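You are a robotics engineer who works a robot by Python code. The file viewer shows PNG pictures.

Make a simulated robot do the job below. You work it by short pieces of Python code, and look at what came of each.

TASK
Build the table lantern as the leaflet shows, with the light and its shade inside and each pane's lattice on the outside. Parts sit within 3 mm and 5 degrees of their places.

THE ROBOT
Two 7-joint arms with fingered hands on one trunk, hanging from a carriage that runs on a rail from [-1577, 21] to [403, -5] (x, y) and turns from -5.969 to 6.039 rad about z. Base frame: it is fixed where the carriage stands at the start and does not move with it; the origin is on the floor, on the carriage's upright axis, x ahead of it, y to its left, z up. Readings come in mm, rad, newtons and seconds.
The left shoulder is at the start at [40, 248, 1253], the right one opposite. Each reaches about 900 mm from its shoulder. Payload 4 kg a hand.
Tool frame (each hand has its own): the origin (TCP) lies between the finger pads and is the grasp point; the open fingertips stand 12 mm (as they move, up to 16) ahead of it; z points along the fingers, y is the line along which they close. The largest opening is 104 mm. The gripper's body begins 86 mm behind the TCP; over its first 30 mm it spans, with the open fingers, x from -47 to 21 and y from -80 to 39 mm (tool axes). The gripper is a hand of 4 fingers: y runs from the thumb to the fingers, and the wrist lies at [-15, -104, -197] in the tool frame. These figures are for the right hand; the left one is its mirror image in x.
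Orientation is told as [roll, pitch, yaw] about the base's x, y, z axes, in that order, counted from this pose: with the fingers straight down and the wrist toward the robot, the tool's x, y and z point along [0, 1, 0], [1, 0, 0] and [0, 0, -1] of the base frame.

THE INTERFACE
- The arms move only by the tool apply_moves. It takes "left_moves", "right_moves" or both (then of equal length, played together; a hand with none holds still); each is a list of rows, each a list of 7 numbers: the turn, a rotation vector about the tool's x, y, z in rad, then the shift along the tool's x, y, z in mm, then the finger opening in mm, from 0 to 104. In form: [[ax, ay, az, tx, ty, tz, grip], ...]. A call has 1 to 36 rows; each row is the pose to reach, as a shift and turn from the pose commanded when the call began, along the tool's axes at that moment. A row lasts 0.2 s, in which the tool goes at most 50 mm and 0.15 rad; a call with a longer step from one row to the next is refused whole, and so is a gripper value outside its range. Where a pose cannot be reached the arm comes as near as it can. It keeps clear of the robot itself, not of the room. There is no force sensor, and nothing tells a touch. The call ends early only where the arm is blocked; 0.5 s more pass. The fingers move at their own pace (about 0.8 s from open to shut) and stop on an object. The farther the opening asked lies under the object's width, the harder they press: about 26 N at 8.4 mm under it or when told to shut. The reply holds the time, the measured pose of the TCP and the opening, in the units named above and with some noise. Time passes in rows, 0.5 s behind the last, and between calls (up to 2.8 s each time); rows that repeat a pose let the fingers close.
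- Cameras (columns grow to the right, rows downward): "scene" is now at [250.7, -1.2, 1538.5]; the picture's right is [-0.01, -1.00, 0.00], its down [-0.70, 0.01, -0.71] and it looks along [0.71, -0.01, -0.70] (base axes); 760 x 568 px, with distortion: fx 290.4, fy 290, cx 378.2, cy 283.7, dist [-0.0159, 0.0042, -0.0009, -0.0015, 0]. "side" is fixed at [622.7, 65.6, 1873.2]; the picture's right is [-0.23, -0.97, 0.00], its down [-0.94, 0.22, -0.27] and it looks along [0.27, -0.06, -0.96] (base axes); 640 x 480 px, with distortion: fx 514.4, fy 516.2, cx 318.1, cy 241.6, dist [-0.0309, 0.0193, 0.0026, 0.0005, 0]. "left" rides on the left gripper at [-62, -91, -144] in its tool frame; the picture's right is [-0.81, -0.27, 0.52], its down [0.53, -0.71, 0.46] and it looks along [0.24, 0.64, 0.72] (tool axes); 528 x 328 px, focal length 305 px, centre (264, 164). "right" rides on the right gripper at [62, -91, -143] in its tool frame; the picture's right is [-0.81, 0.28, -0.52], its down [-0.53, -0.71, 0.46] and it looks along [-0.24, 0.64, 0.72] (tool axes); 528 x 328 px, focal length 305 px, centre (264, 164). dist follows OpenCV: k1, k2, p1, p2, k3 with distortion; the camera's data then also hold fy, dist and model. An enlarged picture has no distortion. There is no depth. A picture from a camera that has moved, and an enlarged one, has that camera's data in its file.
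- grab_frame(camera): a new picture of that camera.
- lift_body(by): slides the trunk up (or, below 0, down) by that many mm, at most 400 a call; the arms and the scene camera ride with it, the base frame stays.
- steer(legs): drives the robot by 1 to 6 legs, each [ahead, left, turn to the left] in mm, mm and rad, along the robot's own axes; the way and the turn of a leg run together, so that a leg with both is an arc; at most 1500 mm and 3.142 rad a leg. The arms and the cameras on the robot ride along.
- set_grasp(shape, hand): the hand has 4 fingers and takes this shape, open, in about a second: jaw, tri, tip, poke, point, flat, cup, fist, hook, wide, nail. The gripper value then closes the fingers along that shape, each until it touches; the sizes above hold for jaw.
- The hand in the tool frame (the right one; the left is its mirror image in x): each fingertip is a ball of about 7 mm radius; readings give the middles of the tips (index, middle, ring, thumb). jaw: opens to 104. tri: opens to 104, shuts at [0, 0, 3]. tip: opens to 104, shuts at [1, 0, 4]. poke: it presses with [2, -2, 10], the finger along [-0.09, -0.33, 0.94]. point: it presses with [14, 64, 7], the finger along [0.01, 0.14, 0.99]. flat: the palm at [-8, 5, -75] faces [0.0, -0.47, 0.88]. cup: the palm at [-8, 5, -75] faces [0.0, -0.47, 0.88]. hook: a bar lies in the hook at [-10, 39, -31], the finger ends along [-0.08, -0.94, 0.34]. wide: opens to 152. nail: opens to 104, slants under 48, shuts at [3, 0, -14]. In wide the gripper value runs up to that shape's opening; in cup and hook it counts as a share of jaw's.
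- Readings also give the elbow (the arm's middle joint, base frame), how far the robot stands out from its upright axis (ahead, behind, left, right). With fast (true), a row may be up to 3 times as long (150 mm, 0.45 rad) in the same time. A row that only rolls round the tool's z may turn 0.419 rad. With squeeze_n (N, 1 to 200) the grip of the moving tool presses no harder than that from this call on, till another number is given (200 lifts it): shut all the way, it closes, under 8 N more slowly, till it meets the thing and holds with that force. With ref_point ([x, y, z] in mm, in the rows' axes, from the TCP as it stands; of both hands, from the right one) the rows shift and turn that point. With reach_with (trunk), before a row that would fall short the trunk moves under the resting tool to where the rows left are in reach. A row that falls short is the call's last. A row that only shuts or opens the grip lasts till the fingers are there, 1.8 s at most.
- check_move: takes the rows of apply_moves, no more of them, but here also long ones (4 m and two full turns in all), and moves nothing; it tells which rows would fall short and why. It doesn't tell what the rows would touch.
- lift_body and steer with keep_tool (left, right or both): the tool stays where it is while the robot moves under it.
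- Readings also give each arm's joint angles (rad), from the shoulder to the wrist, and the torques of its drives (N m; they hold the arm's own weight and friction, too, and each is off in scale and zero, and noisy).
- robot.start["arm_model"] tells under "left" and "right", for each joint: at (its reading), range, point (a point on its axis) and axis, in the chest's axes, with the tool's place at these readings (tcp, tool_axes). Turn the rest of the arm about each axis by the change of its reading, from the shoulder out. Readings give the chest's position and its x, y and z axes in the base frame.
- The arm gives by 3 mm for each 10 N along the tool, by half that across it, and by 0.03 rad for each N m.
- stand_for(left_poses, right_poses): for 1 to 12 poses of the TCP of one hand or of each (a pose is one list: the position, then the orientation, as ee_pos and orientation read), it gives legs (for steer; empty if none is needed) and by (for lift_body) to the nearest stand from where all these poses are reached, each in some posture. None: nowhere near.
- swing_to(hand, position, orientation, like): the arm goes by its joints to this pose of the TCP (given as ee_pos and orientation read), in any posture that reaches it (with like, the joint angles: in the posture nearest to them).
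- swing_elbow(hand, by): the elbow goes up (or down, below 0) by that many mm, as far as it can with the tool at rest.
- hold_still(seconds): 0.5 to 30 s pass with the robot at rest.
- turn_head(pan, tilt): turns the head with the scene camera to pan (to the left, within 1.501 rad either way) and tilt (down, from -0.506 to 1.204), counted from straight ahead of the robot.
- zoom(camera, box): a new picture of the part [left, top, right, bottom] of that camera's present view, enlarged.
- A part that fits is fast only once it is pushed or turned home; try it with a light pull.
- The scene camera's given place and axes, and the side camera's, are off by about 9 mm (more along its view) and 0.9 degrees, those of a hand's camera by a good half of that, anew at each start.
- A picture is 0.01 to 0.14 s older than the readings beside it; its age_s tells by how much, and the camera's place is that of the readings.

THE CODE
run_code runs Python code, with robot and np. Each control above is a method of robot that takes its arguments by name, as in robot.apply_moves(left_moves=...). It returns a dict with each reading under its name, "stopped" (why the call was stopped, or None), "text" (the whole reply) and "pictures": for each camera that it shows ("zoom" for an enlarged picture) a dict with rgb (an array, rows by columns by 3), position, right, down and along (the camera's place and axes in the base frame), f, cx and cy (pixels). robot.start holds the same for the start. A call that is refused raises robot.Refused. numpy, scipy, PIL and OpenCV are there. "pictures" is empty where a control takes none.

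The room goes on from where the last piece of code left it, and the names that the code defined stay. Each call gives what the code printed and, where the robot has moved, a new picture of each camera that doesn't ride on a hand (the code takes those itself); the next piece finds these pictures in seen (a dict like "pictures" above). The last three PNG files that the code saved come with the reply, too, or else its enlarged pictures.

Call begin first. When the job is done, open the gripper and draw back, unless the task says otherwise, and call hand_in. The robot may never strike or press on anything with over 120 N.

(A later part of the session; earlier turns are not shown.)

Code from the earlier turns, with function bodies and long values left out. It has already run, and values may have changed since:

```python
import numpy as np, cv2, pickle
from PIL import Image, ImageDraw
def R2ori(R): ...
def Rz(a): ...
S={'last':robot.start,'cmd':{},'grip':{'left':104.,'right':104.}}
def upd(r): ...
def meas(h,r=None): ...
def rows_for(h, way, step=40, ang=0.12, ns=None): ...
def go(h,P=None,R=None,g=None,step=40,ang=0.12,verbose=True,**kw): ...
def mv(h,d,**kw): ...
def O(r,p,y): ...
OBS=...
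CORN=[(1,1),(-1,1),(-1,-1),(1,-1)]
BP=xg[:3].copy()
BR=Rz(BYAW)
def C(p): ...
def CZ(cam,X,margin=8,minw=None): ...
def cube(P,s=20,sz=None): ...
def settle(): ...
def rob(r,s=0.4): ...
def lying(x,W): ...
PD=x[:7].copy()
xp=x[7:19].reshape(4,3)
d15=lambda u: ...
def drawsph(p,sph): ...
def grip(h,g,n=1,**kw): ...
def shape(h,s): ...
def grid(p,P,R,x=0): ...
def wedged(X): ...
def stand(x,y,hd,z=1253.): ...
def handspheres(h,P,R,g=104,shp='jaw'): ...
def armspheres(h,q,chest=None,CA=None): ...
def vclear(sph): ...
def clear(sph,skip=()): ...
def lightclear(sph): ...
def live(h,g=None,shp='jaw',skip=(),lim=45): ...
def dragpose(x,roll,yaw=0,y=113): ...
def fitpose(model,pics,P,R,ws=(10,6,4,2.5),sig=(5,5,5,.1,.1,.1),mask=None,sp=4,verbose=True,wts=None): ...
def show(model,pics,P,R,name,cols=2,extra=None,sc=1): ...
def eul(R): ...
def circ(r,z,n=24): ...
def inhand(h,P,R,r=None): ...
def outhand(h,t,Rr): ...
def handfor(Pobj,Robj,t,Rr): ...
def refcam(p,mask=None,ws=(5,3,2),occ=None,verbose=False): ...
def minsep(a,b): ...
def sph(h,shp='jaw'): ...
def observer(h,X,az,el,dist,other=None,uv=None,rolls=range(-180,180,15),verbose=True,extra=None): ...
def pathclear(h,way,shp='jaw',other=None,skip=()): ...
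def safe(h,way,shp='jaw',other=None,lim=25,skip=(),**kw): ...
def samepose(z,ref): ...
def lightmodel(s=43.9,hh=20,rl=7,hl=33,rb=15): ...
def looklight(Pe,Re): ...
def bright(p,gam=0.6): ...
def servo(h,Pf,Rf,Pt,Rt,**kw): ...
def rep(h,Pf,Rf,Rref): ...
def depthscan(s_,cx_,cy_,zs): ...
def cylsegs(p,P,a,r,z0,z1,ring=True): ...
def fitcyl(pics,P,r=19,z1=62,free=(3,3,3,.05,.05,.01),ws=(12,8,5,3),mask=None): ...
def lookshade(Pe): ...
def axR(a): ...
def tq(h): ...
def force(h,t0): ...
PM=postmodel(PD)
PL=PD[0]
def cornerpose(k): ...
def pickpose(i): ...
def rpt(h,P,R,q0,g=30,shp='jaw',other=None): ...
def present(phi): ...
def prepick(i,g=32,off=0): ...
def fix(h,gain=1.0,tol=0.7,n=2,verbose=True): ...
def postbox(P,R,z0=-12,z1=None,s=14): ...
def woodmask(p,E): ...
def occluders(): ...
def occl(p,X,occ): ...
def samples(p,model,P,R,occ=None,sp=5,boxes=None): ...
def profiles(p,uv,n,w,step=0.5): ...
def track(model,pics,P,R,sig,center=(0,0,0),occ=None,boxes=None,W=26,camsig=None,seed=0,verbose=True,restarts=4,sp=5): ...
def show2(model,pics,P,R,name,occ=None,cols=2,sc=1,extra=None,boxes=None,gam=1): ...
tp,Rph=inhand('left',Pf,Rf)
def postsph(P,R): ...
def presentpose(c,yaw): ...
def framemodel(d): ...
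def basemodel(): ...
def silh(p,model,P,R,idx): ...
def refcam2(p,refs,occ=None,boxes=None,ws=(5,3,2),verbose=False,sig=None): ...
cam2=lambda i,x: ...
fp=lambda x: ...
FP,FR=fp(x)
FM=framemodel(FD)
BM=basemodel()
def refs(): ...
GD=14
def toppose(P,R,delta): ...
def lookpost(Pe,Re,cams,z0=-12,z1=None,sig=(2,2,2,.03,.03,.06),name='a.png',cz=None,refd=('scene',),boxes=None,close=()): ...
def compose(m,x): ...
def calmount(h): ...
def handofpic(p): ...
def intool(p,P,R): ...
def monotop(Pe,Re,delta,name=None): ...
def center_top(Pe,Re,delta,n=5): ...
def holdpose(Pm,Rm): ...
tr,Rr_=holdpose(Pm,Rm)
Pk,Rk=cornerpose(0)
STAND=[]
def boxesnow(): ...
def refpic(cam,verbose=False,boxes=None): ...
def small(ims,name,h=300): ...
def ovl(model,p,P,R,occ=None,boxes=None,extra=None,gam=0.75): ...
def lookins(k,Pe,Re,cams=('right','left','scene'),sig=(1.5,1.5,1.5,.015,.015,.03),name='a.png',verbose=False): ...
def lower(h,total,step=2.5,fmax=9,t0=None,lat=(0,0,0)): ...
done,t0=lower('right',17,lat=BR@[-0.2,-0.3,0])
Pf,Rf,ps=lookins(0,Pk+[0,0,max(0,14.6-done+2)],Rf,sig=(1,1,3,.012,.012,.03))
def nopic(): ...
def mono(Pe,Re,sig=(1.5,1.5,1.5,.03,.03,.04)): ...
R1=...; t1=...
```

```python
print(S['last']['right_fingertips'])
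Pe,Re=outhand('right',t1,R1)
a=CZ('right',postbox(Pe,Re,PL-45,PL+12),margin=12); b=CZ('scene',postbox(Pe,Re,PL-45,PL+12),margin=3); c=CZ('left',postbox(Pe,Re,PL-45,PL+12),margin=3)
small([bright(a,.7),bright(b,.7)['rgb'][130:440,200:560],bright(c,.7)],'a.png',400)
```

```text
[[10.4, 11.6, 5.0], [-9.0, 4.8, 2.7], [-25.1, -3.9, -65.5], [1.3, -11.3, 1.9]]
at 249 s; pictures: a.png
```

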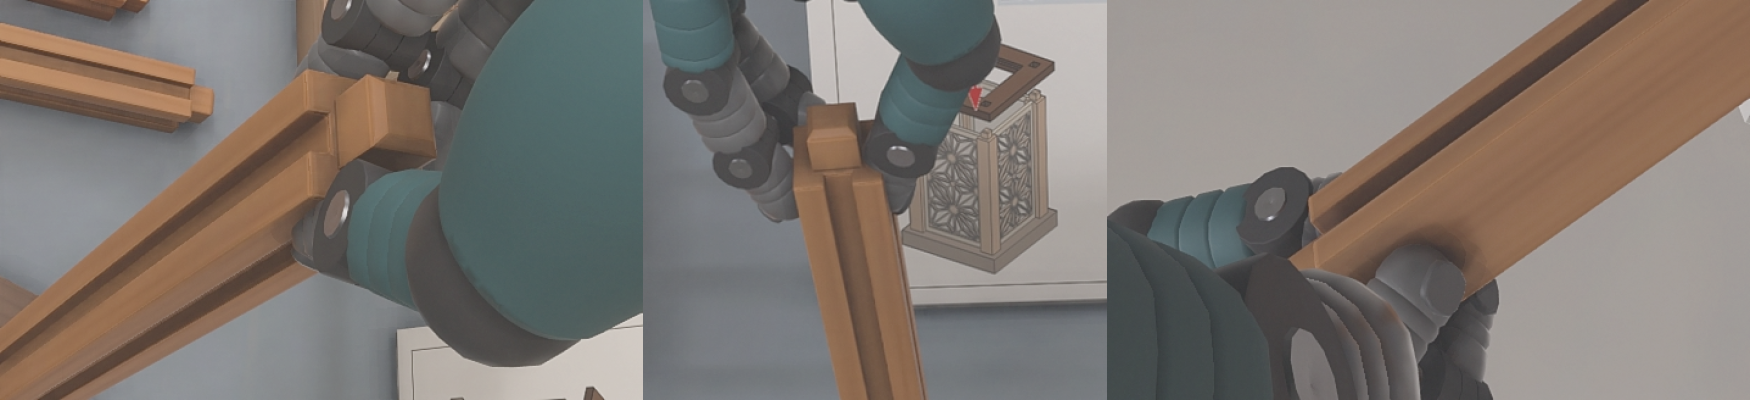

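```python
def lookwide(k,Pe,Re,cams=('right','left','scene','side'),sig=(4,4,3,.04,.04,.1),name='a.png',W=45):
    ps=[];occ=occluders()
    for c in cams:
        ref=refpic(c,boxes=STAND+[(PM[1],Pe,Re)]); ps+=[samepose(CZ(c,postbox(Pe,Re,s=30),margin=4),ref)]
    Pf,Rf=Pe,Re
    for s in (1,0.5): Pf,Rf=track(PM,ps,Pf,Rf,np.array(sig)*s,(0,0,PL/2),occ,boxesnow(),camsig={},W=W,restarts=6)
    Pk,Rk=cornerpose(k); print('tip',BR.T@(Pf+Rf@[0,0,-12]-Pk),'tilt',np.degrees(BR.T@Rf[:,2])[:2],'yaw',eul(Rk.T@Rf)[2])
    if name: small([ovl(PM,p,Pf,Rf,occ,boxesnow()) for p in ps],name,328)
    return Pf,Rf
Pf,Rf=lookwide(0,Pe,Re)
t1,R1=mono(Pf,Rf,(1,1,1,.01,.01,.02))
```

```text
track 3.67 [('right', 416, 0.32, [0.1, 0.2]), ('left', 348, 0.36, [-0.1, -0.2]), ('scene', 595, 0.56, [-1.6, 0.5]), ('side', 342, 0.42, [-0.7, 0.8])]
track 4.75 [('right', 409, 0.41, [0.1, 0.2]), ('left', 347, 0.27, [-0.1, -0.2]), ('scene', 601, 0.55, [-1.6, 0.4]), ('side', 354, 0.39, [-0.6, 1.3])]
tip [ -6.45 -14.52   9.35] tilt [0.08 3.9 ] yaw 22.58
  t 248.9 grip [ 5.3 -3.6  3.7] tip [  5.5 -14.5] yaw -22.14 4.1
at 249 s; pictures: a.png
```

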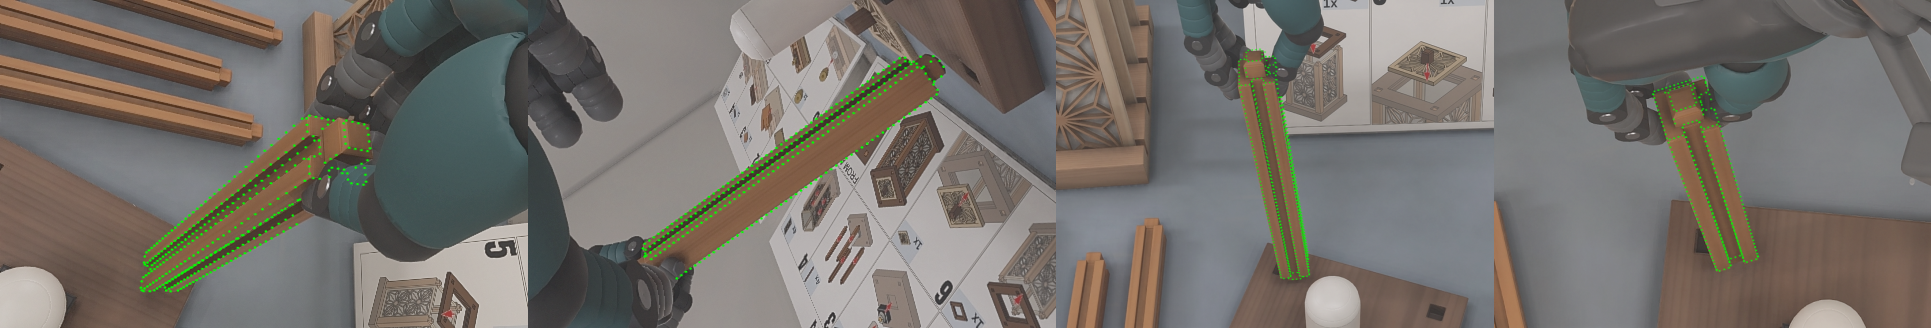

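```python
Pk,Rk=cornerpose(0)
servo('right',Pf,Rf,Pk+[0,0,20],Rk,step=5,ang=0.05); settle()
t1,R1=mono(*outhand('right',t1,R1))
Pf,Rf,ps=lookins(0,*outhand('right',t1,R1),name=None)
servo('right',Pf,Rf,Pk+[0,0,14],Rk,step=3,ang=0.05,verbose=False); settle()
t1,R1=mono(*outhand('right',t1,R1))
Pf,Rf,ps=lookins(0,*outhand('right',t1,R1))
```

```text
right pos [ 896.5   35.8 1104.3] ori [ 0.  -2.8 48.2] open 4.1 err [-0.86 -0.16 -0.33] [-0.28  0.18  0.15] q [ 1.72  0.32 -1.69  1.3   1.63 -0.85  0.15] elb [ 604. -330. 1302.]
  t 251.4 grip [ 5.2 -3.6  3.9] tip [  6.  -14.5] yaw -21.91 4.1
track 3.94 [('right', 557, 0.35, [0.1, 0.1]), ('right', 713, 0.44, [0.4, 0.7]), ('left', 503, 0.33, [-0.1, -0.2]), ('left', 342, 0.43, [0.1, 0.2]), ('scene', 584, 0.54, [-2.0, 0.2]), ('scene', 497, 0.45, [-1.9, 0.3])]
tip in hole frame [0.96 0.29 7.21] shoulder [ 0.88  0.24 19.21] tilt [-0.39 -0.27] yaw -0.35
  t 252.7 grip [ 4.9 -3.8  3.7] tip [  6.6 -15.3] yaw -22.86 3.9
track 4.08 [('right', 572, 0.38, [0.1, 0.1]), ('right', 692, 0.31, [0.3, 0.7]), ('left', 501, 0.36, [-0.1, -0.2]), ('left', 345, 0.52, [0.2, 0.3]), ('scene', 595, 0.38, [-1.8, 0.1]), ('scene', 495, 0.37, [-1.5, 0.2])]
tip in hole frame [ 0.33 -0.06  3.04] shoulder [ 0.32 -0.09 15.04] tilt [-0.08 -0.12] yaw 0.53
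at 253 s; pictures: scene, side, a.png
```

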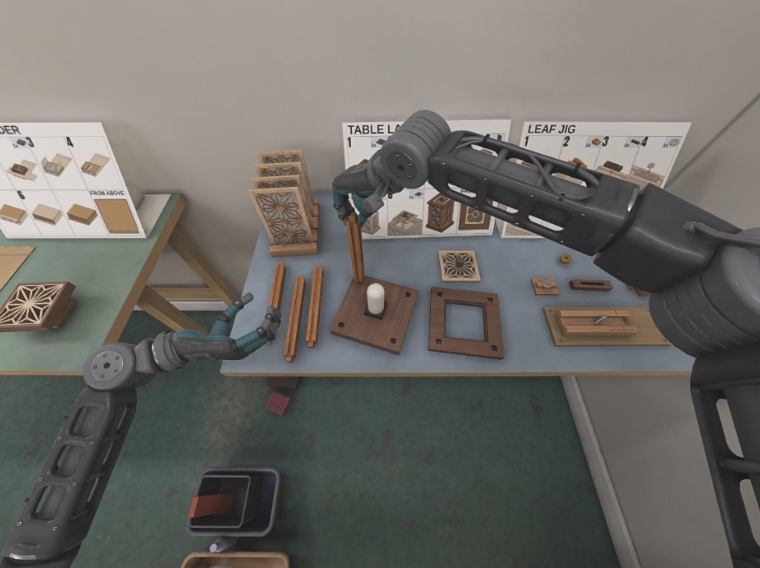

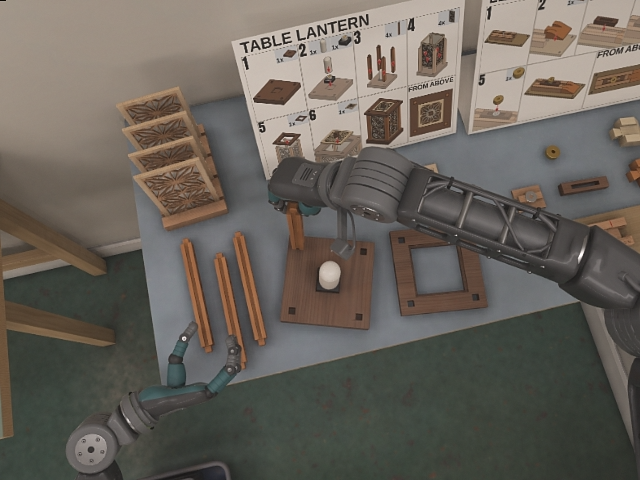

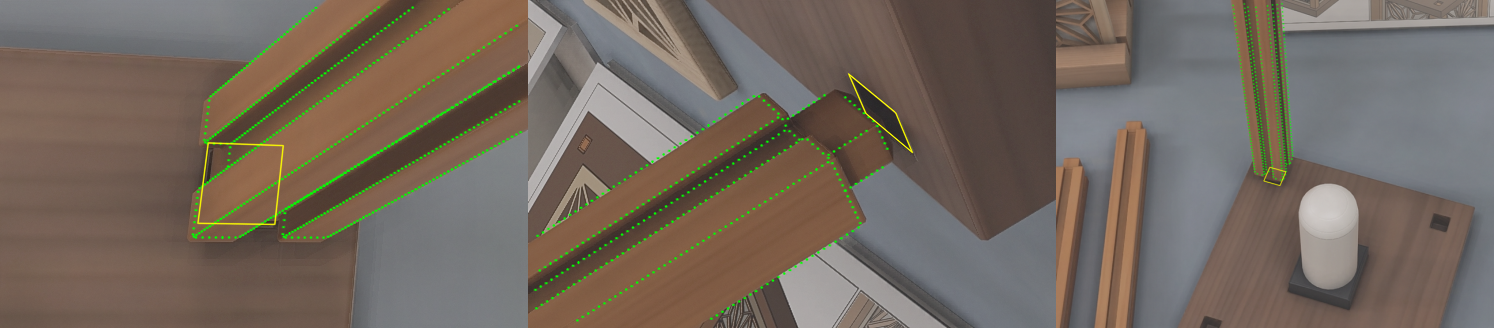

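```python
t0=tq('right'); z0=meas('right')[0][2]
mv('right',BR@[-0.2,0,-7],step=2.5,verbose=False); F=force('right',t0); print(z0-meas('right')[0][2],F)
if F[2]<5: done,t0=lower('right',12,t0=t0,fmax=10)
Pf,Rf,ps=lookins(0,Pk+[0,0,max(0,14-(z0-meas('right')[0][2]))],Rf,sig=(1,1,2,.012,.012,.03))
```

```text
7.599999999999909 [-0.41 -0.67  0.51]
    (2.5, np.float64(2.8), [-1.0, -1.0, 1.1])
    (5.0, np.float64(5.4), [-0.6, -0.4, 0.5])
    (7.5, np.float64(5.9), [-0.4, -0.7, 3.0])
    (10.0, np.float64(6.3), [-0.4, -0.1, 6.7])
    (12.0, np.float64(5.9), [0.8, 0.7, 8.1])
track 4.31 [('right', 585, 0.37, [0.0, 0.0]), ('right', 757, 0.32, [0.3, 0.6]), ('left', 512, 0.34, [-0.1, -0.2]), ('left', 337, 0.48, [0.2, 0.2]), ('scene', 586, 0.29, [-1.3, -0.0]), ('scene', 493, 0.25, [-1.2, 0.1])]
tip in hole frame [  1.08   0.06 -10.7 ] shoulder [1.06 0.16 1.3 ] tilt [-0.1   0.45] yaw 1.67
at 257 s; pictures: scene, side, a.png
```

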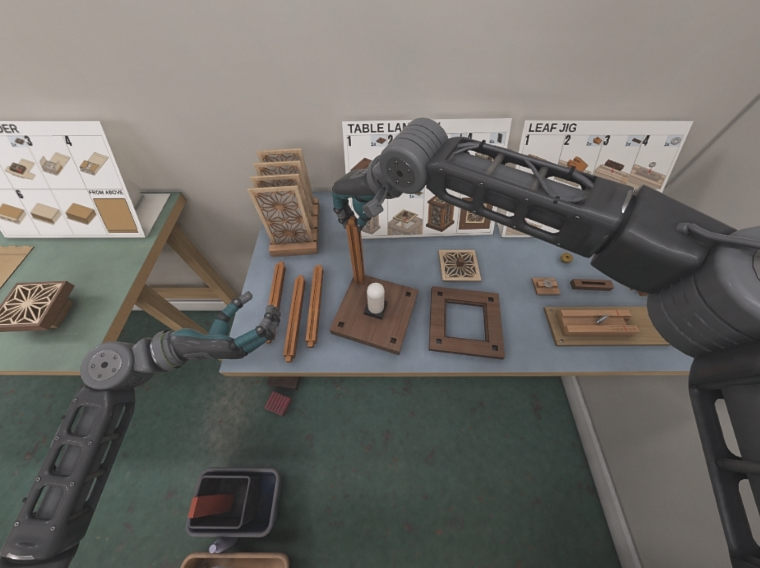

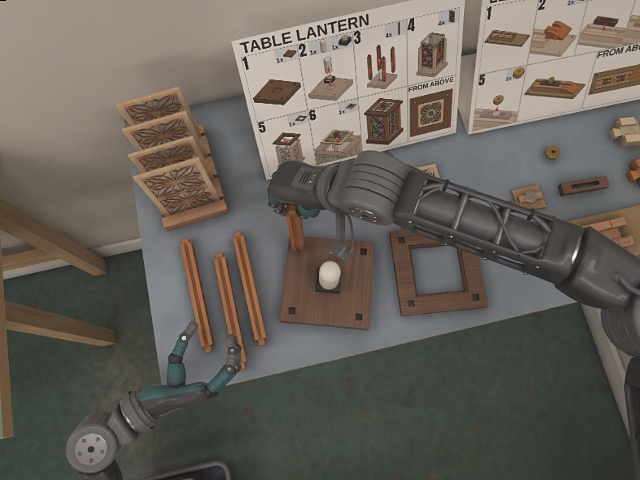

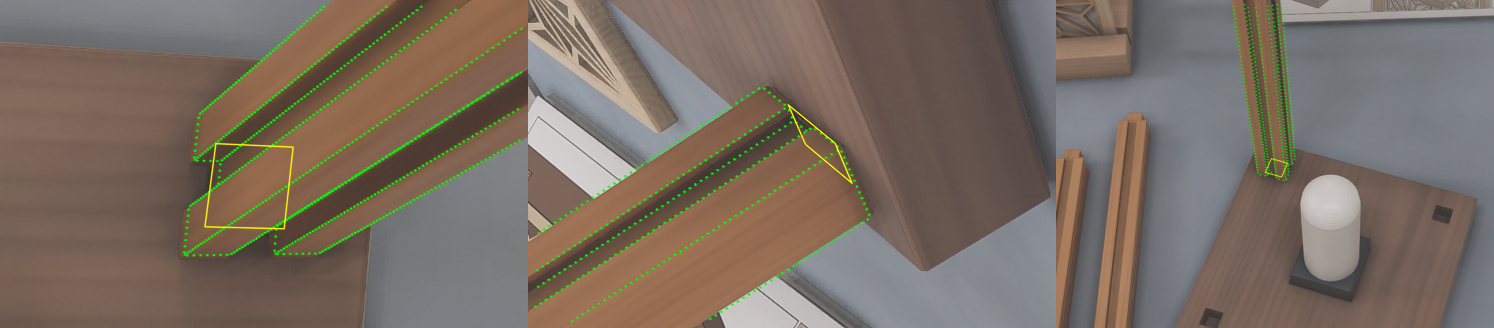

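```python
done,t0=lower('right',10,t0=t0,fmax=17)
a=CZ('left',cube(Pk+[0,0,5],12),margin=1); zs=meas('right')[0][2]
for i in range(7):
    mv('right',[0,0,2.5],step=1.5,verbose=False); F=force('right',t0); print(round(meas('right')[0][2]-zs,1),F)
    if F[2]<-4 or meas('right')[0][2]-zs>3: break
b=CZ('left',cube(Pk+[0,0,5],12),margin=1)
small([bright(a,.7),bright(b,.7)],'a.png',400)
```

```text
(2.5, np.float64(0.1), [-0.9, -0.2, 11.5])
    (5.0, np.float64(1.0), [-0.2, -0.4, 15.1])
    (7.5, np.float64(2.6), [-0.5, -0.6, 16.3])
    (10.0, np.float64(3.0), [-0.7, -0.5, 19.6])
-0.7 [-0.38 -0.24 15.  ]
-1.1 [-0.2   0.36 10.24]
0.2 [0.19 0.45 7.91]
0.4 [0.99 0.19 4.9 ]
0.7 [ 0.48 -0.52  2.92]
1.2 [ 1.13  0.59 -0.88]
3.1 [ 1.17  0.8  -2.09]
at 265 s; pictures: scene, side, a.png
```

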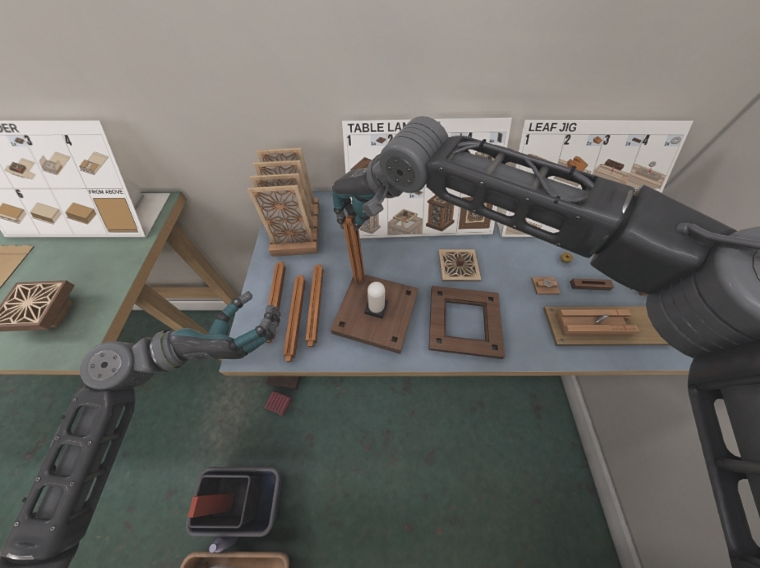

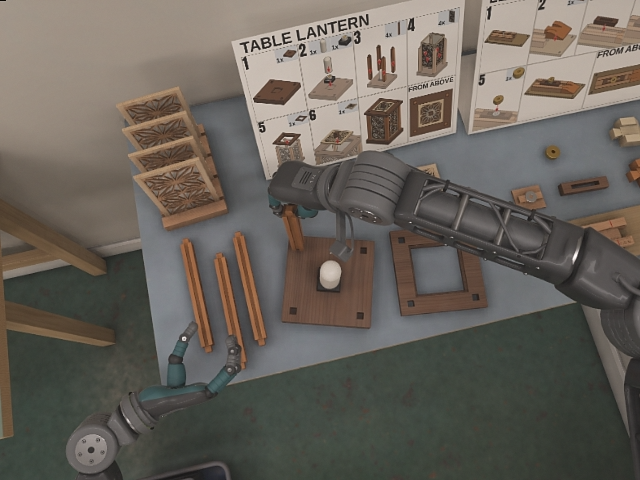

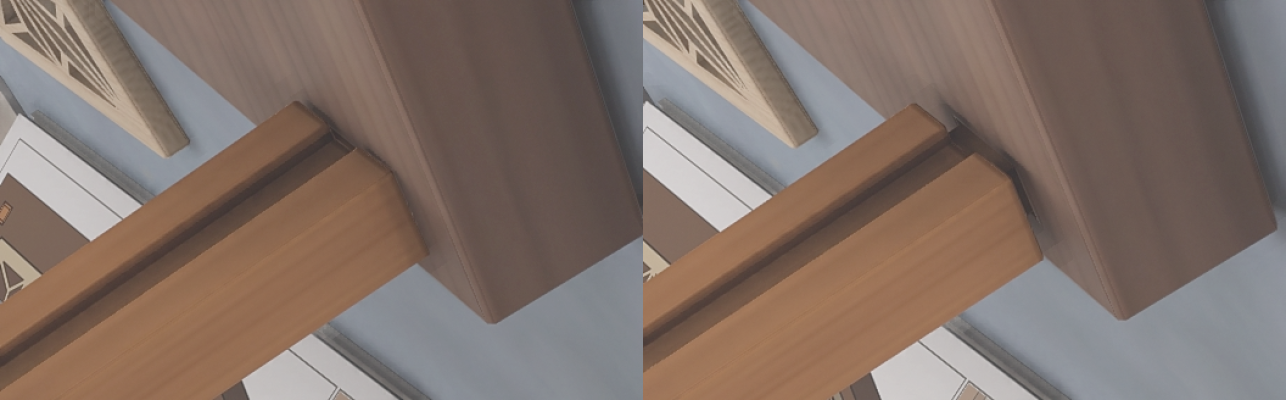

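```python
def rebase(verbose=True,cams=('side',),free=False):
    global BP,BR
    X=np.array([BP+BR@[a*95,b*95,-10] for a,b in CORN]); occ=occluders(); ps=[CZ('side',X,margin=3)]
    if 'scene' in cams:
        Xs=np.r_[X,[FP+FR@[a*88,b*88,5] for a,b in CORN]]; ps.append(refcam2(CZ('scene',Xs,margin=3),[(FM,FP,FR)],occ))
    Pb,Rb=track(BM,ps,BP,BR,(2,2,.01,1e-4,1e-4,.02),occ=occ,boxes=STAND,camsig={'side':1e-6,'scene':1e-4},verbose=verbose)
    print('base moved',Pb-BP,eul(BR.T@Rb)[2]); BP=np.array([Pb[0],Pb[1],BP[2]]); BR=Rz(np.radians(eul(Rb)[2]))
    OBS['base']=(BP-[0,0,13],BR,np.array([85,85,13.])); OBS['light']=(BP+[0,0,49],BR,np.array([22,22,49.]))
mv('right',[0,0,-4],step=1.5,verbose=False); print(force('right',t0))
rebase(); Pk,Rk=cornerpose(0)
Pf,Rf=lookwide(0,Pk,Rk,sig=(3,3,1.5,.03,.03,.05))
```

```text
[-0.05  0.05  3.27]
track 4.53 [('side', 408, 0.23, [-0.0, 0.0])]
base moved [ 0.86 -1.48  0.  ] 1.05
track 4.25 [('right', 470, 0.53, [0.1, 0.1]), ('left', 416, 0.31, [-0.1, -0.1]), ('scene', 587, 0.27, [-1.7, 0.1]), ('side', 376, 0.32, [-1.0, 0.2])]
track 4.58 [('right', 469, 0.54, [0.1, 0.1]), ('left', 416, 0.31, [-0.1, -0.1]), ('scene', 588, 0.27, [-1.7, 0.1]), ('side', 375, 0.31, [-1.0, 0.1])]
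tip [ 0.87 -0.25 -8.34] tilt [-0.13  1.83] yaw -0.84
at 266 s; pictures: scene, side, a.png
```

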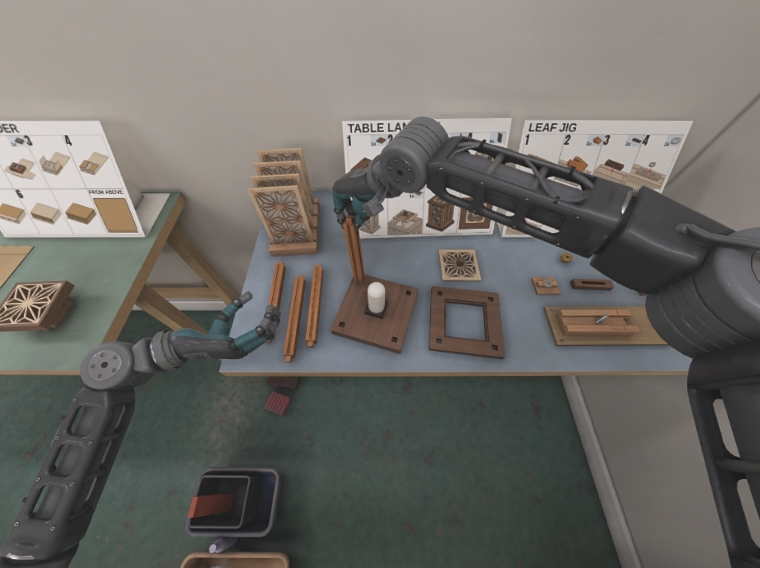

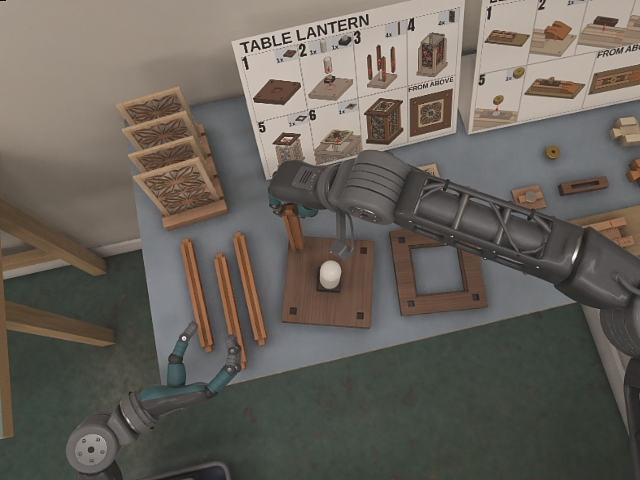

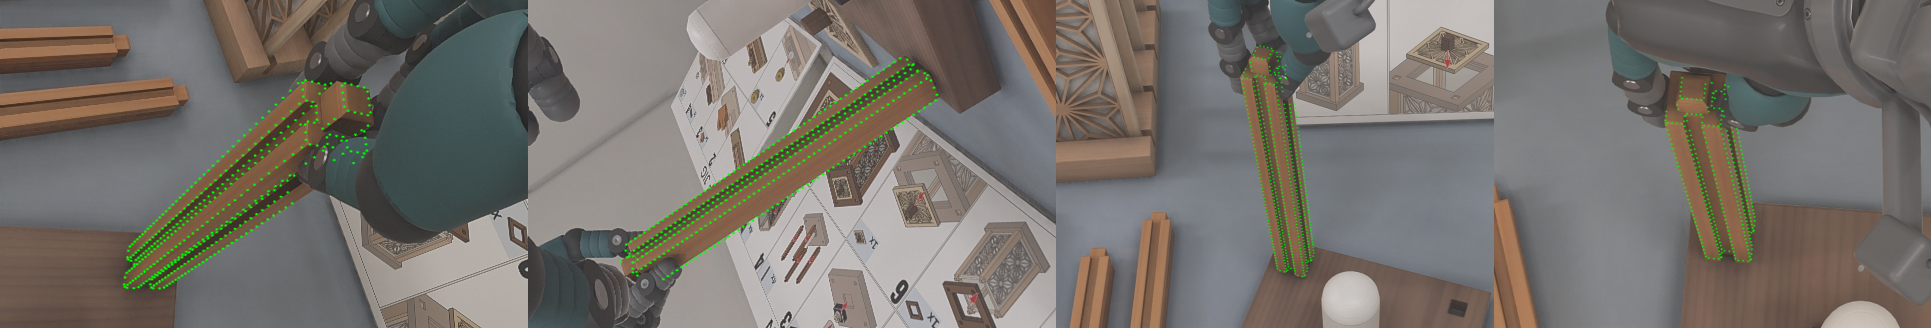

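```python
top=Pf+Rf@[0,0,PL-GD]; d=Pk-top; d[2]=0; print(d)
mv('right',d,step=2,verbose=False); print(force('right',t0))
done,t0=lower('right',8,step=2,t0=t0,fmax=7)
Pf,Rf,ps=lookins(0,Pk,Rk,sig=(1,1,2,.015,.015,.03),name=None)
a=CZ('left',cube(Pk+[0,0,5],12),margin=1)
small([bright(a,.7)],'a.png',328)
```

```text
[-2.36 -5.87  0.  ]
[0.67 1.03 1.1 ]
    (2, np.float64(0.9), [1.4, -0.5, 3.9])
    (4, np.float64(1.4), [1.4, -0.2, 5.1])
    (6, np.float64(1.2), [-0.2, -1.1, 9.2])
track 4.29 [('right', 602, 0.44, [0.0, 0.0]), ('right', 671, 0.36, [0.3, 0.4]), ('left', 519, 0.39, [-0.2, -0.2]), ('left', 329, 0.57, [0.2, 0.1]), ('scene', 593, 0.33, [-1.1, 0.0]), ('scene', 491, 0.28, [-1.0, 0.1])]
tip in hole frame [  1.08   0.11 -10.67] shoulder [1.   0.21 1.33] tilt [-0.38  0.48] yaw 2.47
at 270 s; pictures: scene, side, a.png
```

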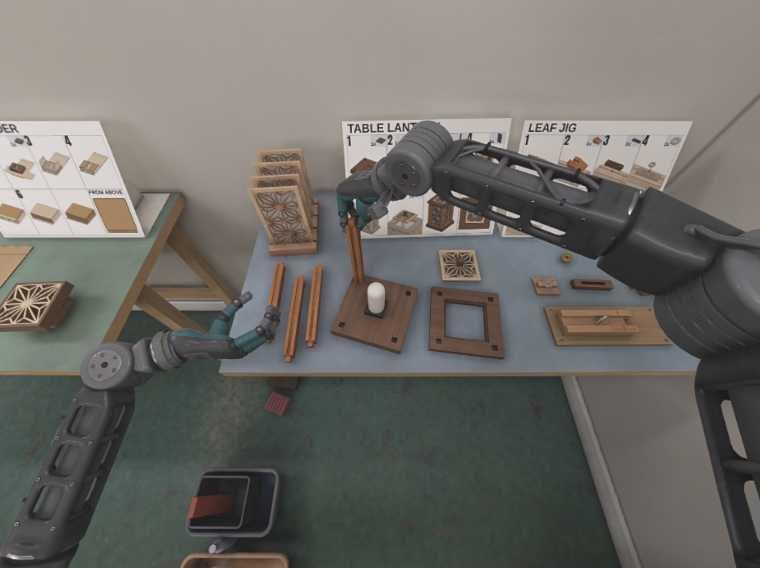

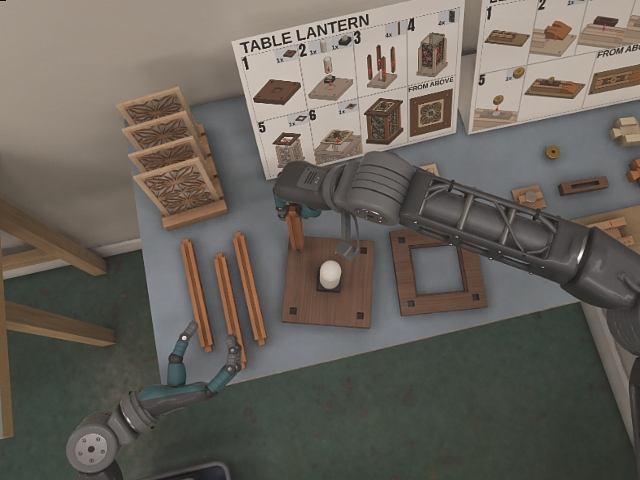

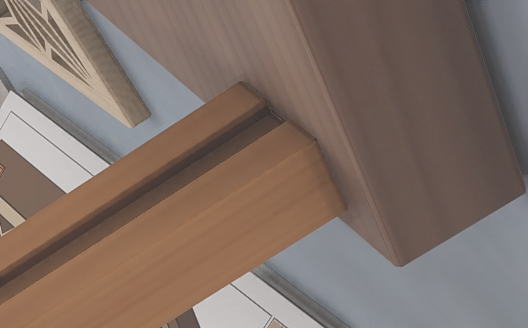

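```python
def twist(h,c,a,dz=0):
    P,R=S['cmd'][h]; D=Rz(np.radians(a)); go(h,c+D@(P-c)+[0,0,dz],D@R,verbose=False,ang=0.03)
twist('right',Pk,-2.3,dz=4); print(force('right',t0))
grip('right',44,n=2); mv('right',[0,0,20],step=6,verbose=False); mv('right',[0,0,45],step=15); settle()
rebase(); Pk,Rk=cornerpose(0)
Pf,Rf,ps=lookins(0,Pk,Rk,sig=(1,1,1.5,.015,.015,.04),cams=('right','left','scene','side'),name=None)
small([ovl(PM,p,Pf,Rf,occluders(),boxesnow()) for p in ps[0::2]],'a.png',328)
```

```text
[-0.03 -1.71  4.43]
right pos [ 893.1   32.4 1146.9] ori [ 0.1 -2.2 46. ] open 45.9 err [-2.08  1.91  0.03] [-0.5   0.13 -0.19] q [ 1.8   0.32 -1.68  1.29  1.67 -0.92  0.19] elb [ 600. -328. 1324.]
track 4.71 [('side', 412, 0.22, [-0.0, 0.0])]
base moved [0.02 0.01 0.  ] -0.0
track 4.11 [('right', 620, 0.51, [0.2, 0.2]), ('right', 639, 0.47, [0.4, 0.6]), ('left', 510, 0.41, [-0.2, -0.3]), ('left', 328, 0.49, [0.2, 0.1]), ('scene', 617, 0.4, [-1.6, 0.1]), ('scene', 497, 0.36, [-1.3, 0.1]), ('side', 434, 0.47, [-0.7, 0.5]), ('side', 410, 0.42, [-0.7, 0.1])]
tip in hole frame [  0.96   0.08 -11.8 ] shoulder [0.9  0.04 0.2 ] tilt [-0.3 -0.2] yaw -0.11
at 275 s; pictures: scene, side, a.png
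```

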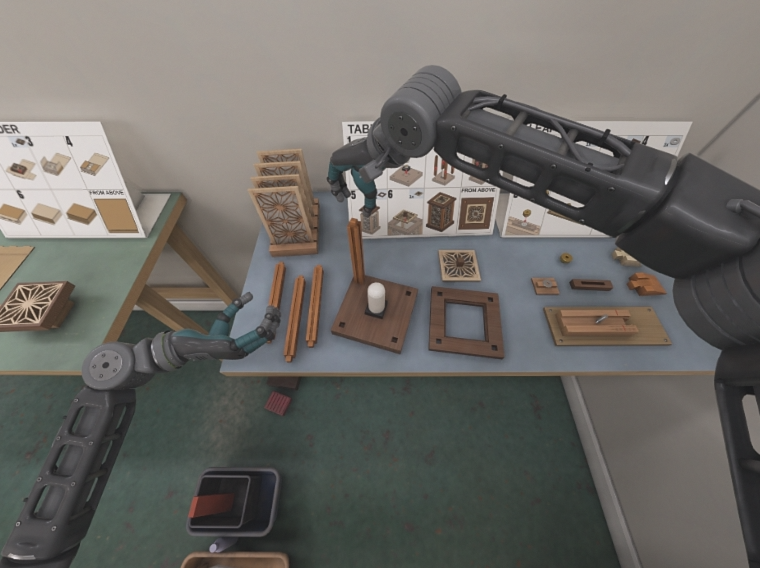

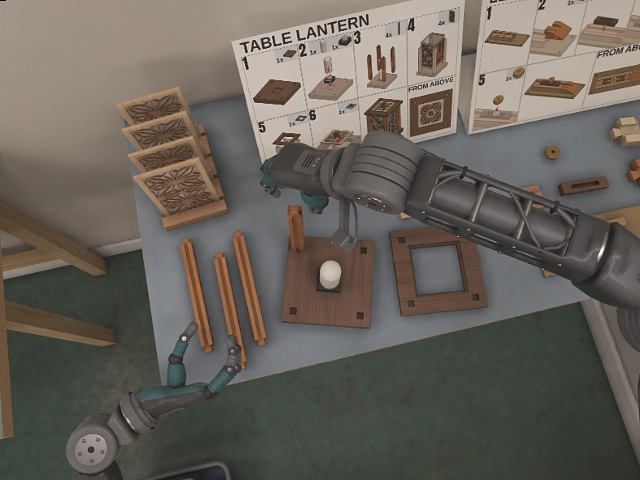

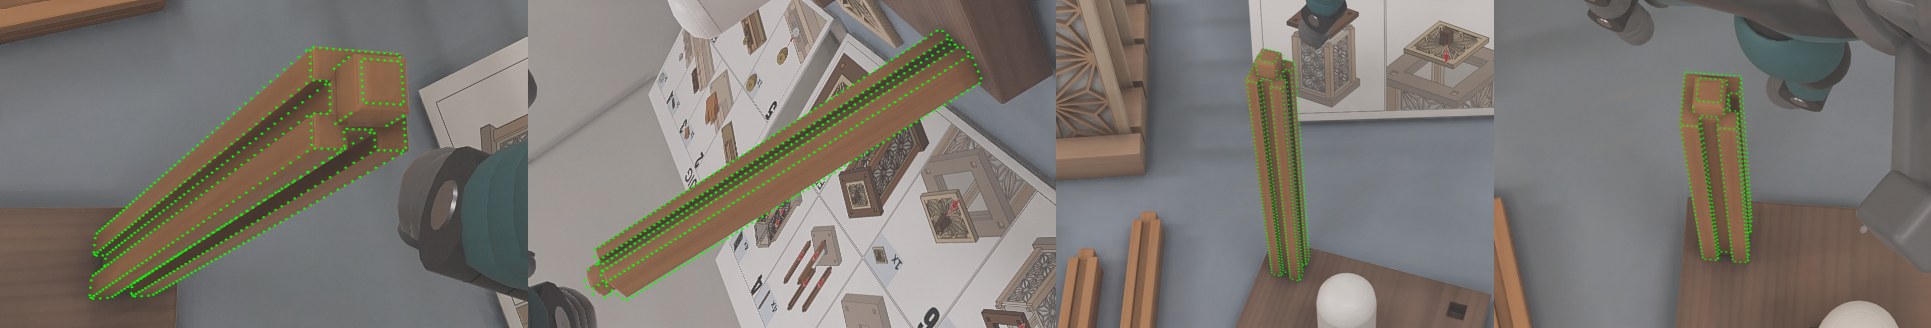

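```python
def addpost(k):
    Pk,Rk=cornerpose(k); PLACED.add(k); refresh()
def refresh():
    STAND[:]=[(PM[1],*cornerpose(k)) for k in sorted(PLACED)]
    for k in PLACED:
        Pk,Rk=cornerpose(k); OBS['post%d'%k]=(Pk+[0,0,110],Rk,np.array([11,11,110.]))
PLACED=set(); addpost(0)
shape('right','tip'); grip('right',40)
safe('right',[([800,-90,1230],O(0,0,60),None)],'tip',other=sph('left'))
def remeasure(i):
    P,R=lying(xp[i],PD[1]); p=CZ('side',postbox(P,R,s=25),margin=3); occ=occluders()
    for s in (1,0.3): P,R=track(PM,[p],P,R,np.array([1e-3,4,2,.03,1e-5,1e-5])*s,(0,0,PL/2),occ,camsig={'side':1e-6},W=40,verbose=False)
    new=np.array([P[0],P[1],np.arctan2(R[1,2],R[0,2])]); print('post',i,new[:2]-xp[i][:2],round(np.degrees(new[2]-xp[i][2]),2)); xp[i]=new; return ovl(PM,p,P,R,occ)
PG,RG=pickpose(1)
safe('left',[([760,250,1060],S['cmd']['left'][1],None),([800,270,1060],RG,32)],other=sph('right','tip'))
ims=[remeasure(i) for i in (1,2,3)]; small(ims,'a.png',260)
```

```text
path {'post0': 42} 0.0 every row is in reach
right pos [ 798.1  -87.8 1231.9] ori [-0.5  0.2 59.9] open 36.3 err [-1.9  2.2  1.9] [-0.43 -0.28 -0.12] q [ 1.9   0.72 -1.54  1.65  1.9  -1.15 -0.1 ] elb [ 536. -445. 1340.]
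path {} 0.0 every row is in reach
left pos [ 802.2  270.  1060.7] ori [ -0.2  -0.2 -89.8] open 34.0 err [2.2 0.  0.7] [-0.23  0.17 -0.18] q [ 0.95  0.85 -0.64  1.49  1.71 -1.65 -1.05] elb [ 497.  474. 1145.]
post 1 [-0.07 -6.24] 0.77
post 2 [ 0.25 -0.18] 0.05
post 3 [ 0.18 -0.07] 0.04
at 283 s; pictures: scene, side, a.png
```

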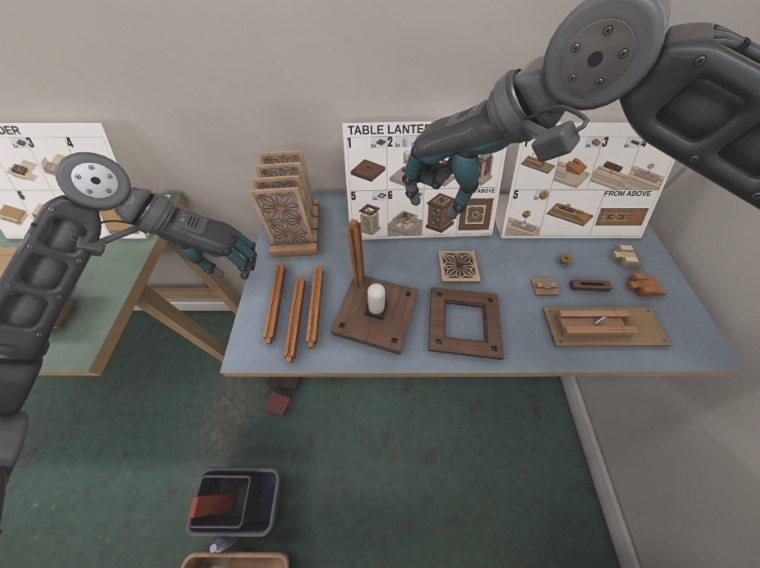

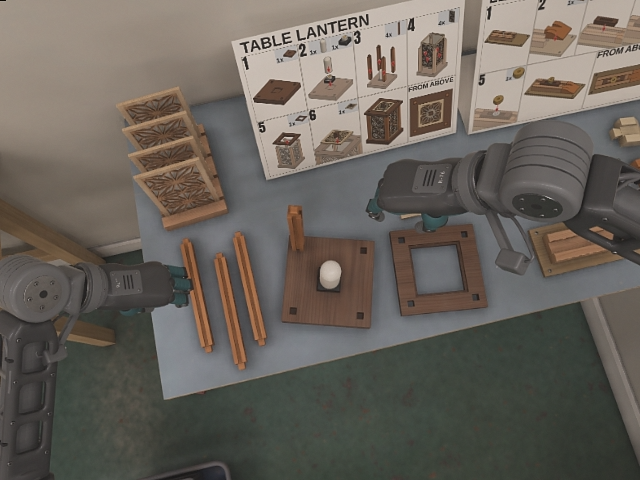

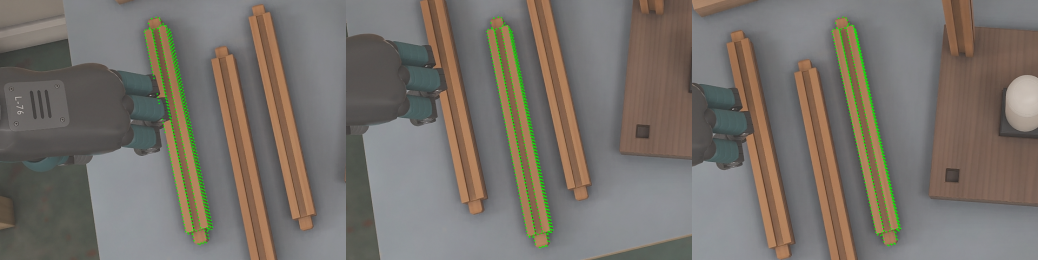

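```python
def pick(i,g=30,off=-1):
    global tp,Rph
    PG,RG=pickpose(i); PG=PG+RG@[0,off,0]
    safe('left',[(PG+[0,0,120],RG,g),(PG+[0,0,36],RG,g)],lim=15,step=35,verbose=False); fix('left',verbose=False); t0=tq('left')
    go('left',PG,RG,g,step=6,verbose=False); settle(); F=force('left',t0); e=meas('left')[0]-PG; print('at grasp',e,F)
    if e[2]>2: settle(); e=meas('left')[0]-PG; print(e)
    assert e[2]<2.5
    r=grip('left',0,n=2,squeeze_n=16); print(r['left_opening'],r['left_fingertips']); assert 13<r['left_opening']<23
    Pp,Rp=lying(xp[i],PD[1]); tp,Rph=RG.T@(Pp-PG),RG.T@Rp; tp[1]=0
    mv('left',[0,0,25],step=7,verbose=False); go('left',[815,260,1040],step=25,verbose=False); settle()
    Pf,Rf,ps=lookpost(*outhand('left',tp,Rph),('left','scene','side'),sig=(2,2,2,.04,.04,.08),name=None)
    t_,R_=inhand('left',Pf,Rf); print('in left hand',t_-tp,eul(R_@Rph.T)); tp,Rph=t_,R_
def standup(yaw,c=(800,175,1040),via=()):
    Ph,Rh=presentpose(c,yaw); way=[(*presentpose(c,y),0) for y in via]+[(Ph,Rh,0)]
    m=min(min(vclear(postsph(P+R@tp,R@Rph)).values()) for P,R,g in rows_for('left',way)); print('post clearance',round(m)); assert m>15
    safe('left',way,other=sph('right','tip'),step=30,ang=0.1); settle()
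    Pf,Rf,ps=lookpost(*outhand('left',tp,Rph),('left','right','scene','side'),sig=(2,2,3,.03,.03,.06),name=None)
    small([ovl(PM,p,Pf,Rf,occluders()) for p in ps],'a.png',260); return Pf,Rf
pick(1)
Pf,Rf=standup(155)
```

```text
path {'table': 40, 'posts': 18} 0.0 every row is in reach
at grasp [ 0.61 -2.37  0.24] [ 0.54 -0.08 -0.1 ]
16.9 [[-5.7, 15.1, 4.4], [10.3, 15.2, 2.6], [27.7, 13.4, 1.2], [-1.1, -16.6, 3.1]]
track 5.13 [('left', 313, 0.21, [-0.9, -0.3]), ('scene', 442, 0.18, [-0.4, 0.5]), ('side', 417, 0.19, [-0.4, -0.3])]
post [ 713.56  248.7  1035.51] [ -52.99  -88.63 -121.67]
in left hand [-0.68  7.17  4.68] [ 1.32  0.9  -4.24]
post clearance 31
path {} 0.0 every row is in reach
left pos [ 795.6  176.3 1039.6] ori [  88.9    4.3 -116.1] open 14.7 err [ 2.05 -1.52  1.54] [0.15 0.19 0.26] q [ 0.01  0.71 -0.11  1.95  1.98 -0.81 -2.81] elb [ 331.  451. 1008.]
track 4.02 [('left', 126, 0.72, [0.1, 0.2]), ('right', 315, 0.34, [0.1, 0.2]), ('scene', 531, 0.24, [-0.5, -0.2]), ('side', 346, 0.31, [2.4, 1.3])]
post [803.68 174.18 937.72] [ -0.1   -0.23 154.09]
at 298 s; pictures: scene, side, a.png
```

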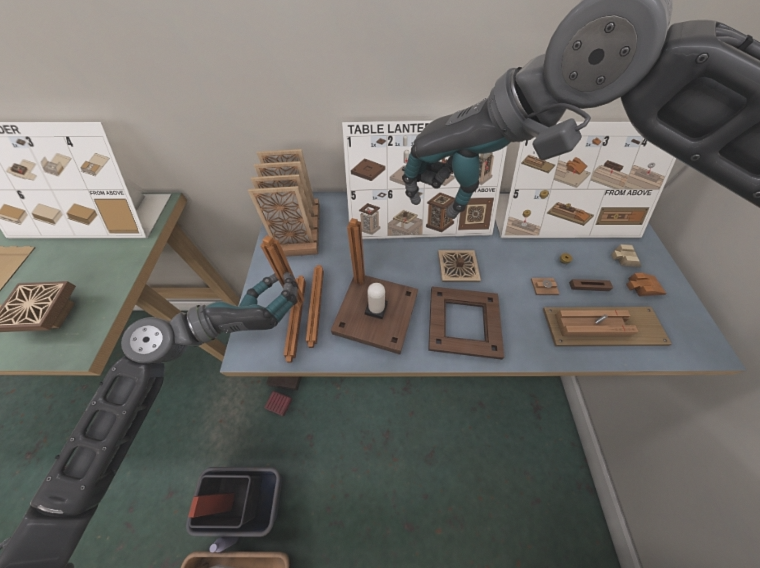

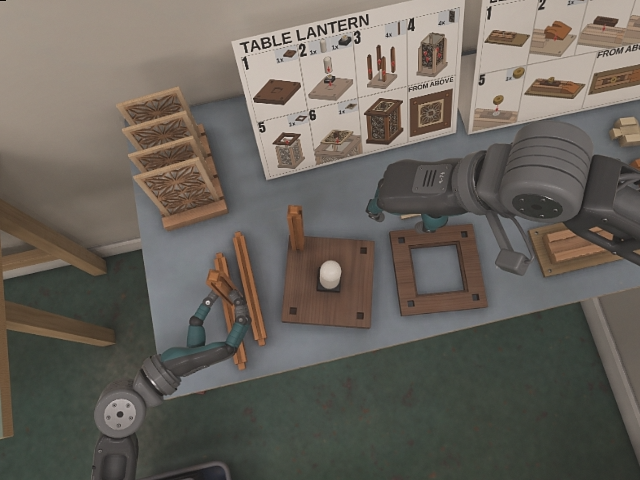

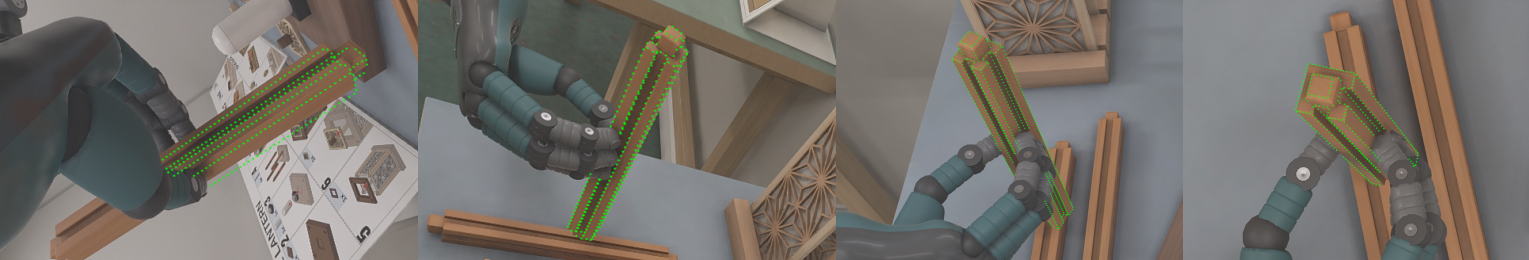

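```python
GD=12
def center_top(Pe,Re,delta,n=5,aim=(0,-1.5,3)):
    for i in range(n):
        Pe,Re,t_=monotop(Pe,Re,delta); d=t_-aim
        if abs(d[0])<0.8 and abs(d[1])<1.5 and abs(d[2])<2: return Pe,Re,True
        if i<n-1: mv('right',S['cmd']['right'][1]@d*0.85,verbose=False); settle()
    return Pe,Re,False
def handover(Pf,Rf,delta,sq_=15,aim=(0,-1.5,3)):
    PT,RT=toppose(Pf,Rf,delta)
    safe('right',[(PT+[0,-60,80],RT,40),(PT+[0,0,50],RT,40)],'tip',other=sph('left')+postsph(Pf,Rf),lim=12,step=35,verbose=False); fix('right',n=1,verbose=False)
    Pf,Rf,t_=monotop(Pf,Rf,delta); d=t_-[0,0,3]; assert np.abs(d[:2]).max()<8 and abs(d[2]-50)<8
    mv('right',S['cmd']['right'][1]@(t_-aim),step=12,verbose=False); settle()
    Pf,Rf,ok=center_top(Pf,Rf,delta,aim=aim); assert ok
    r=grip('right',0,n=2,squeeze_n=sq_); settle(); print(S['last']['right_opening'],S['last']['right_fingertips'])
    Pf,Rf,t_=monotop(Pf,Rf,delta)
    small([bright(CZ('right',postbox(Pf,Rf,PL-45,PL+12),margin=12),.7),bright(CZ('scene',postbox(Pf,Rf,PL-45,PL+12)),.7)],'a.png',328)
    return Pf,Rf
Pf,Rf=handover(Pf,Rf,90)
```

```text
path {'other': 21} 0.0 every row is in reach
track 4.21 [('right', 390, 0.29, [-0.0, -0.0]), ('right', 449, 0.34, [0.0, 0.0])]
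mono: post at fingertips [ 0.08 -3.9  52.73] [-0.02  0.16  0.06]
track 4.52 [('right', 366, 0.23, [-0.0, -0.0]), ('right', 393, 0.24, [0.0, 0.0])]
mono: post at fingertips [2.14 0.9  0.89] [0.63 0.03 0.2 ]
track 4.46 [('right', 353, 0.23, [-0.0, -0.0]), ('right', 397, 0.22, [0.0, 0.0])]
mono: post at fingertips [ 0.02 -0.65  2.85] [0.63 0.04 0.23]
13.1 [[0.6, 13.4, 3.7], [-8.4, -3.3, -57.5], [-25.1, -5.5, -65.3], [0.4, -15.0, 2.8]]
track 4.28 [('right', 334, 0.27, [-0.0, -0.0]), ('right', 359, 0.33, [0.0, 0.0])]
mono: post at fingertips [ 0.39 -4.54  1.95] [-1.59 -0.2   0.06]
at 306 s; pictures: scene, side, a.png
```

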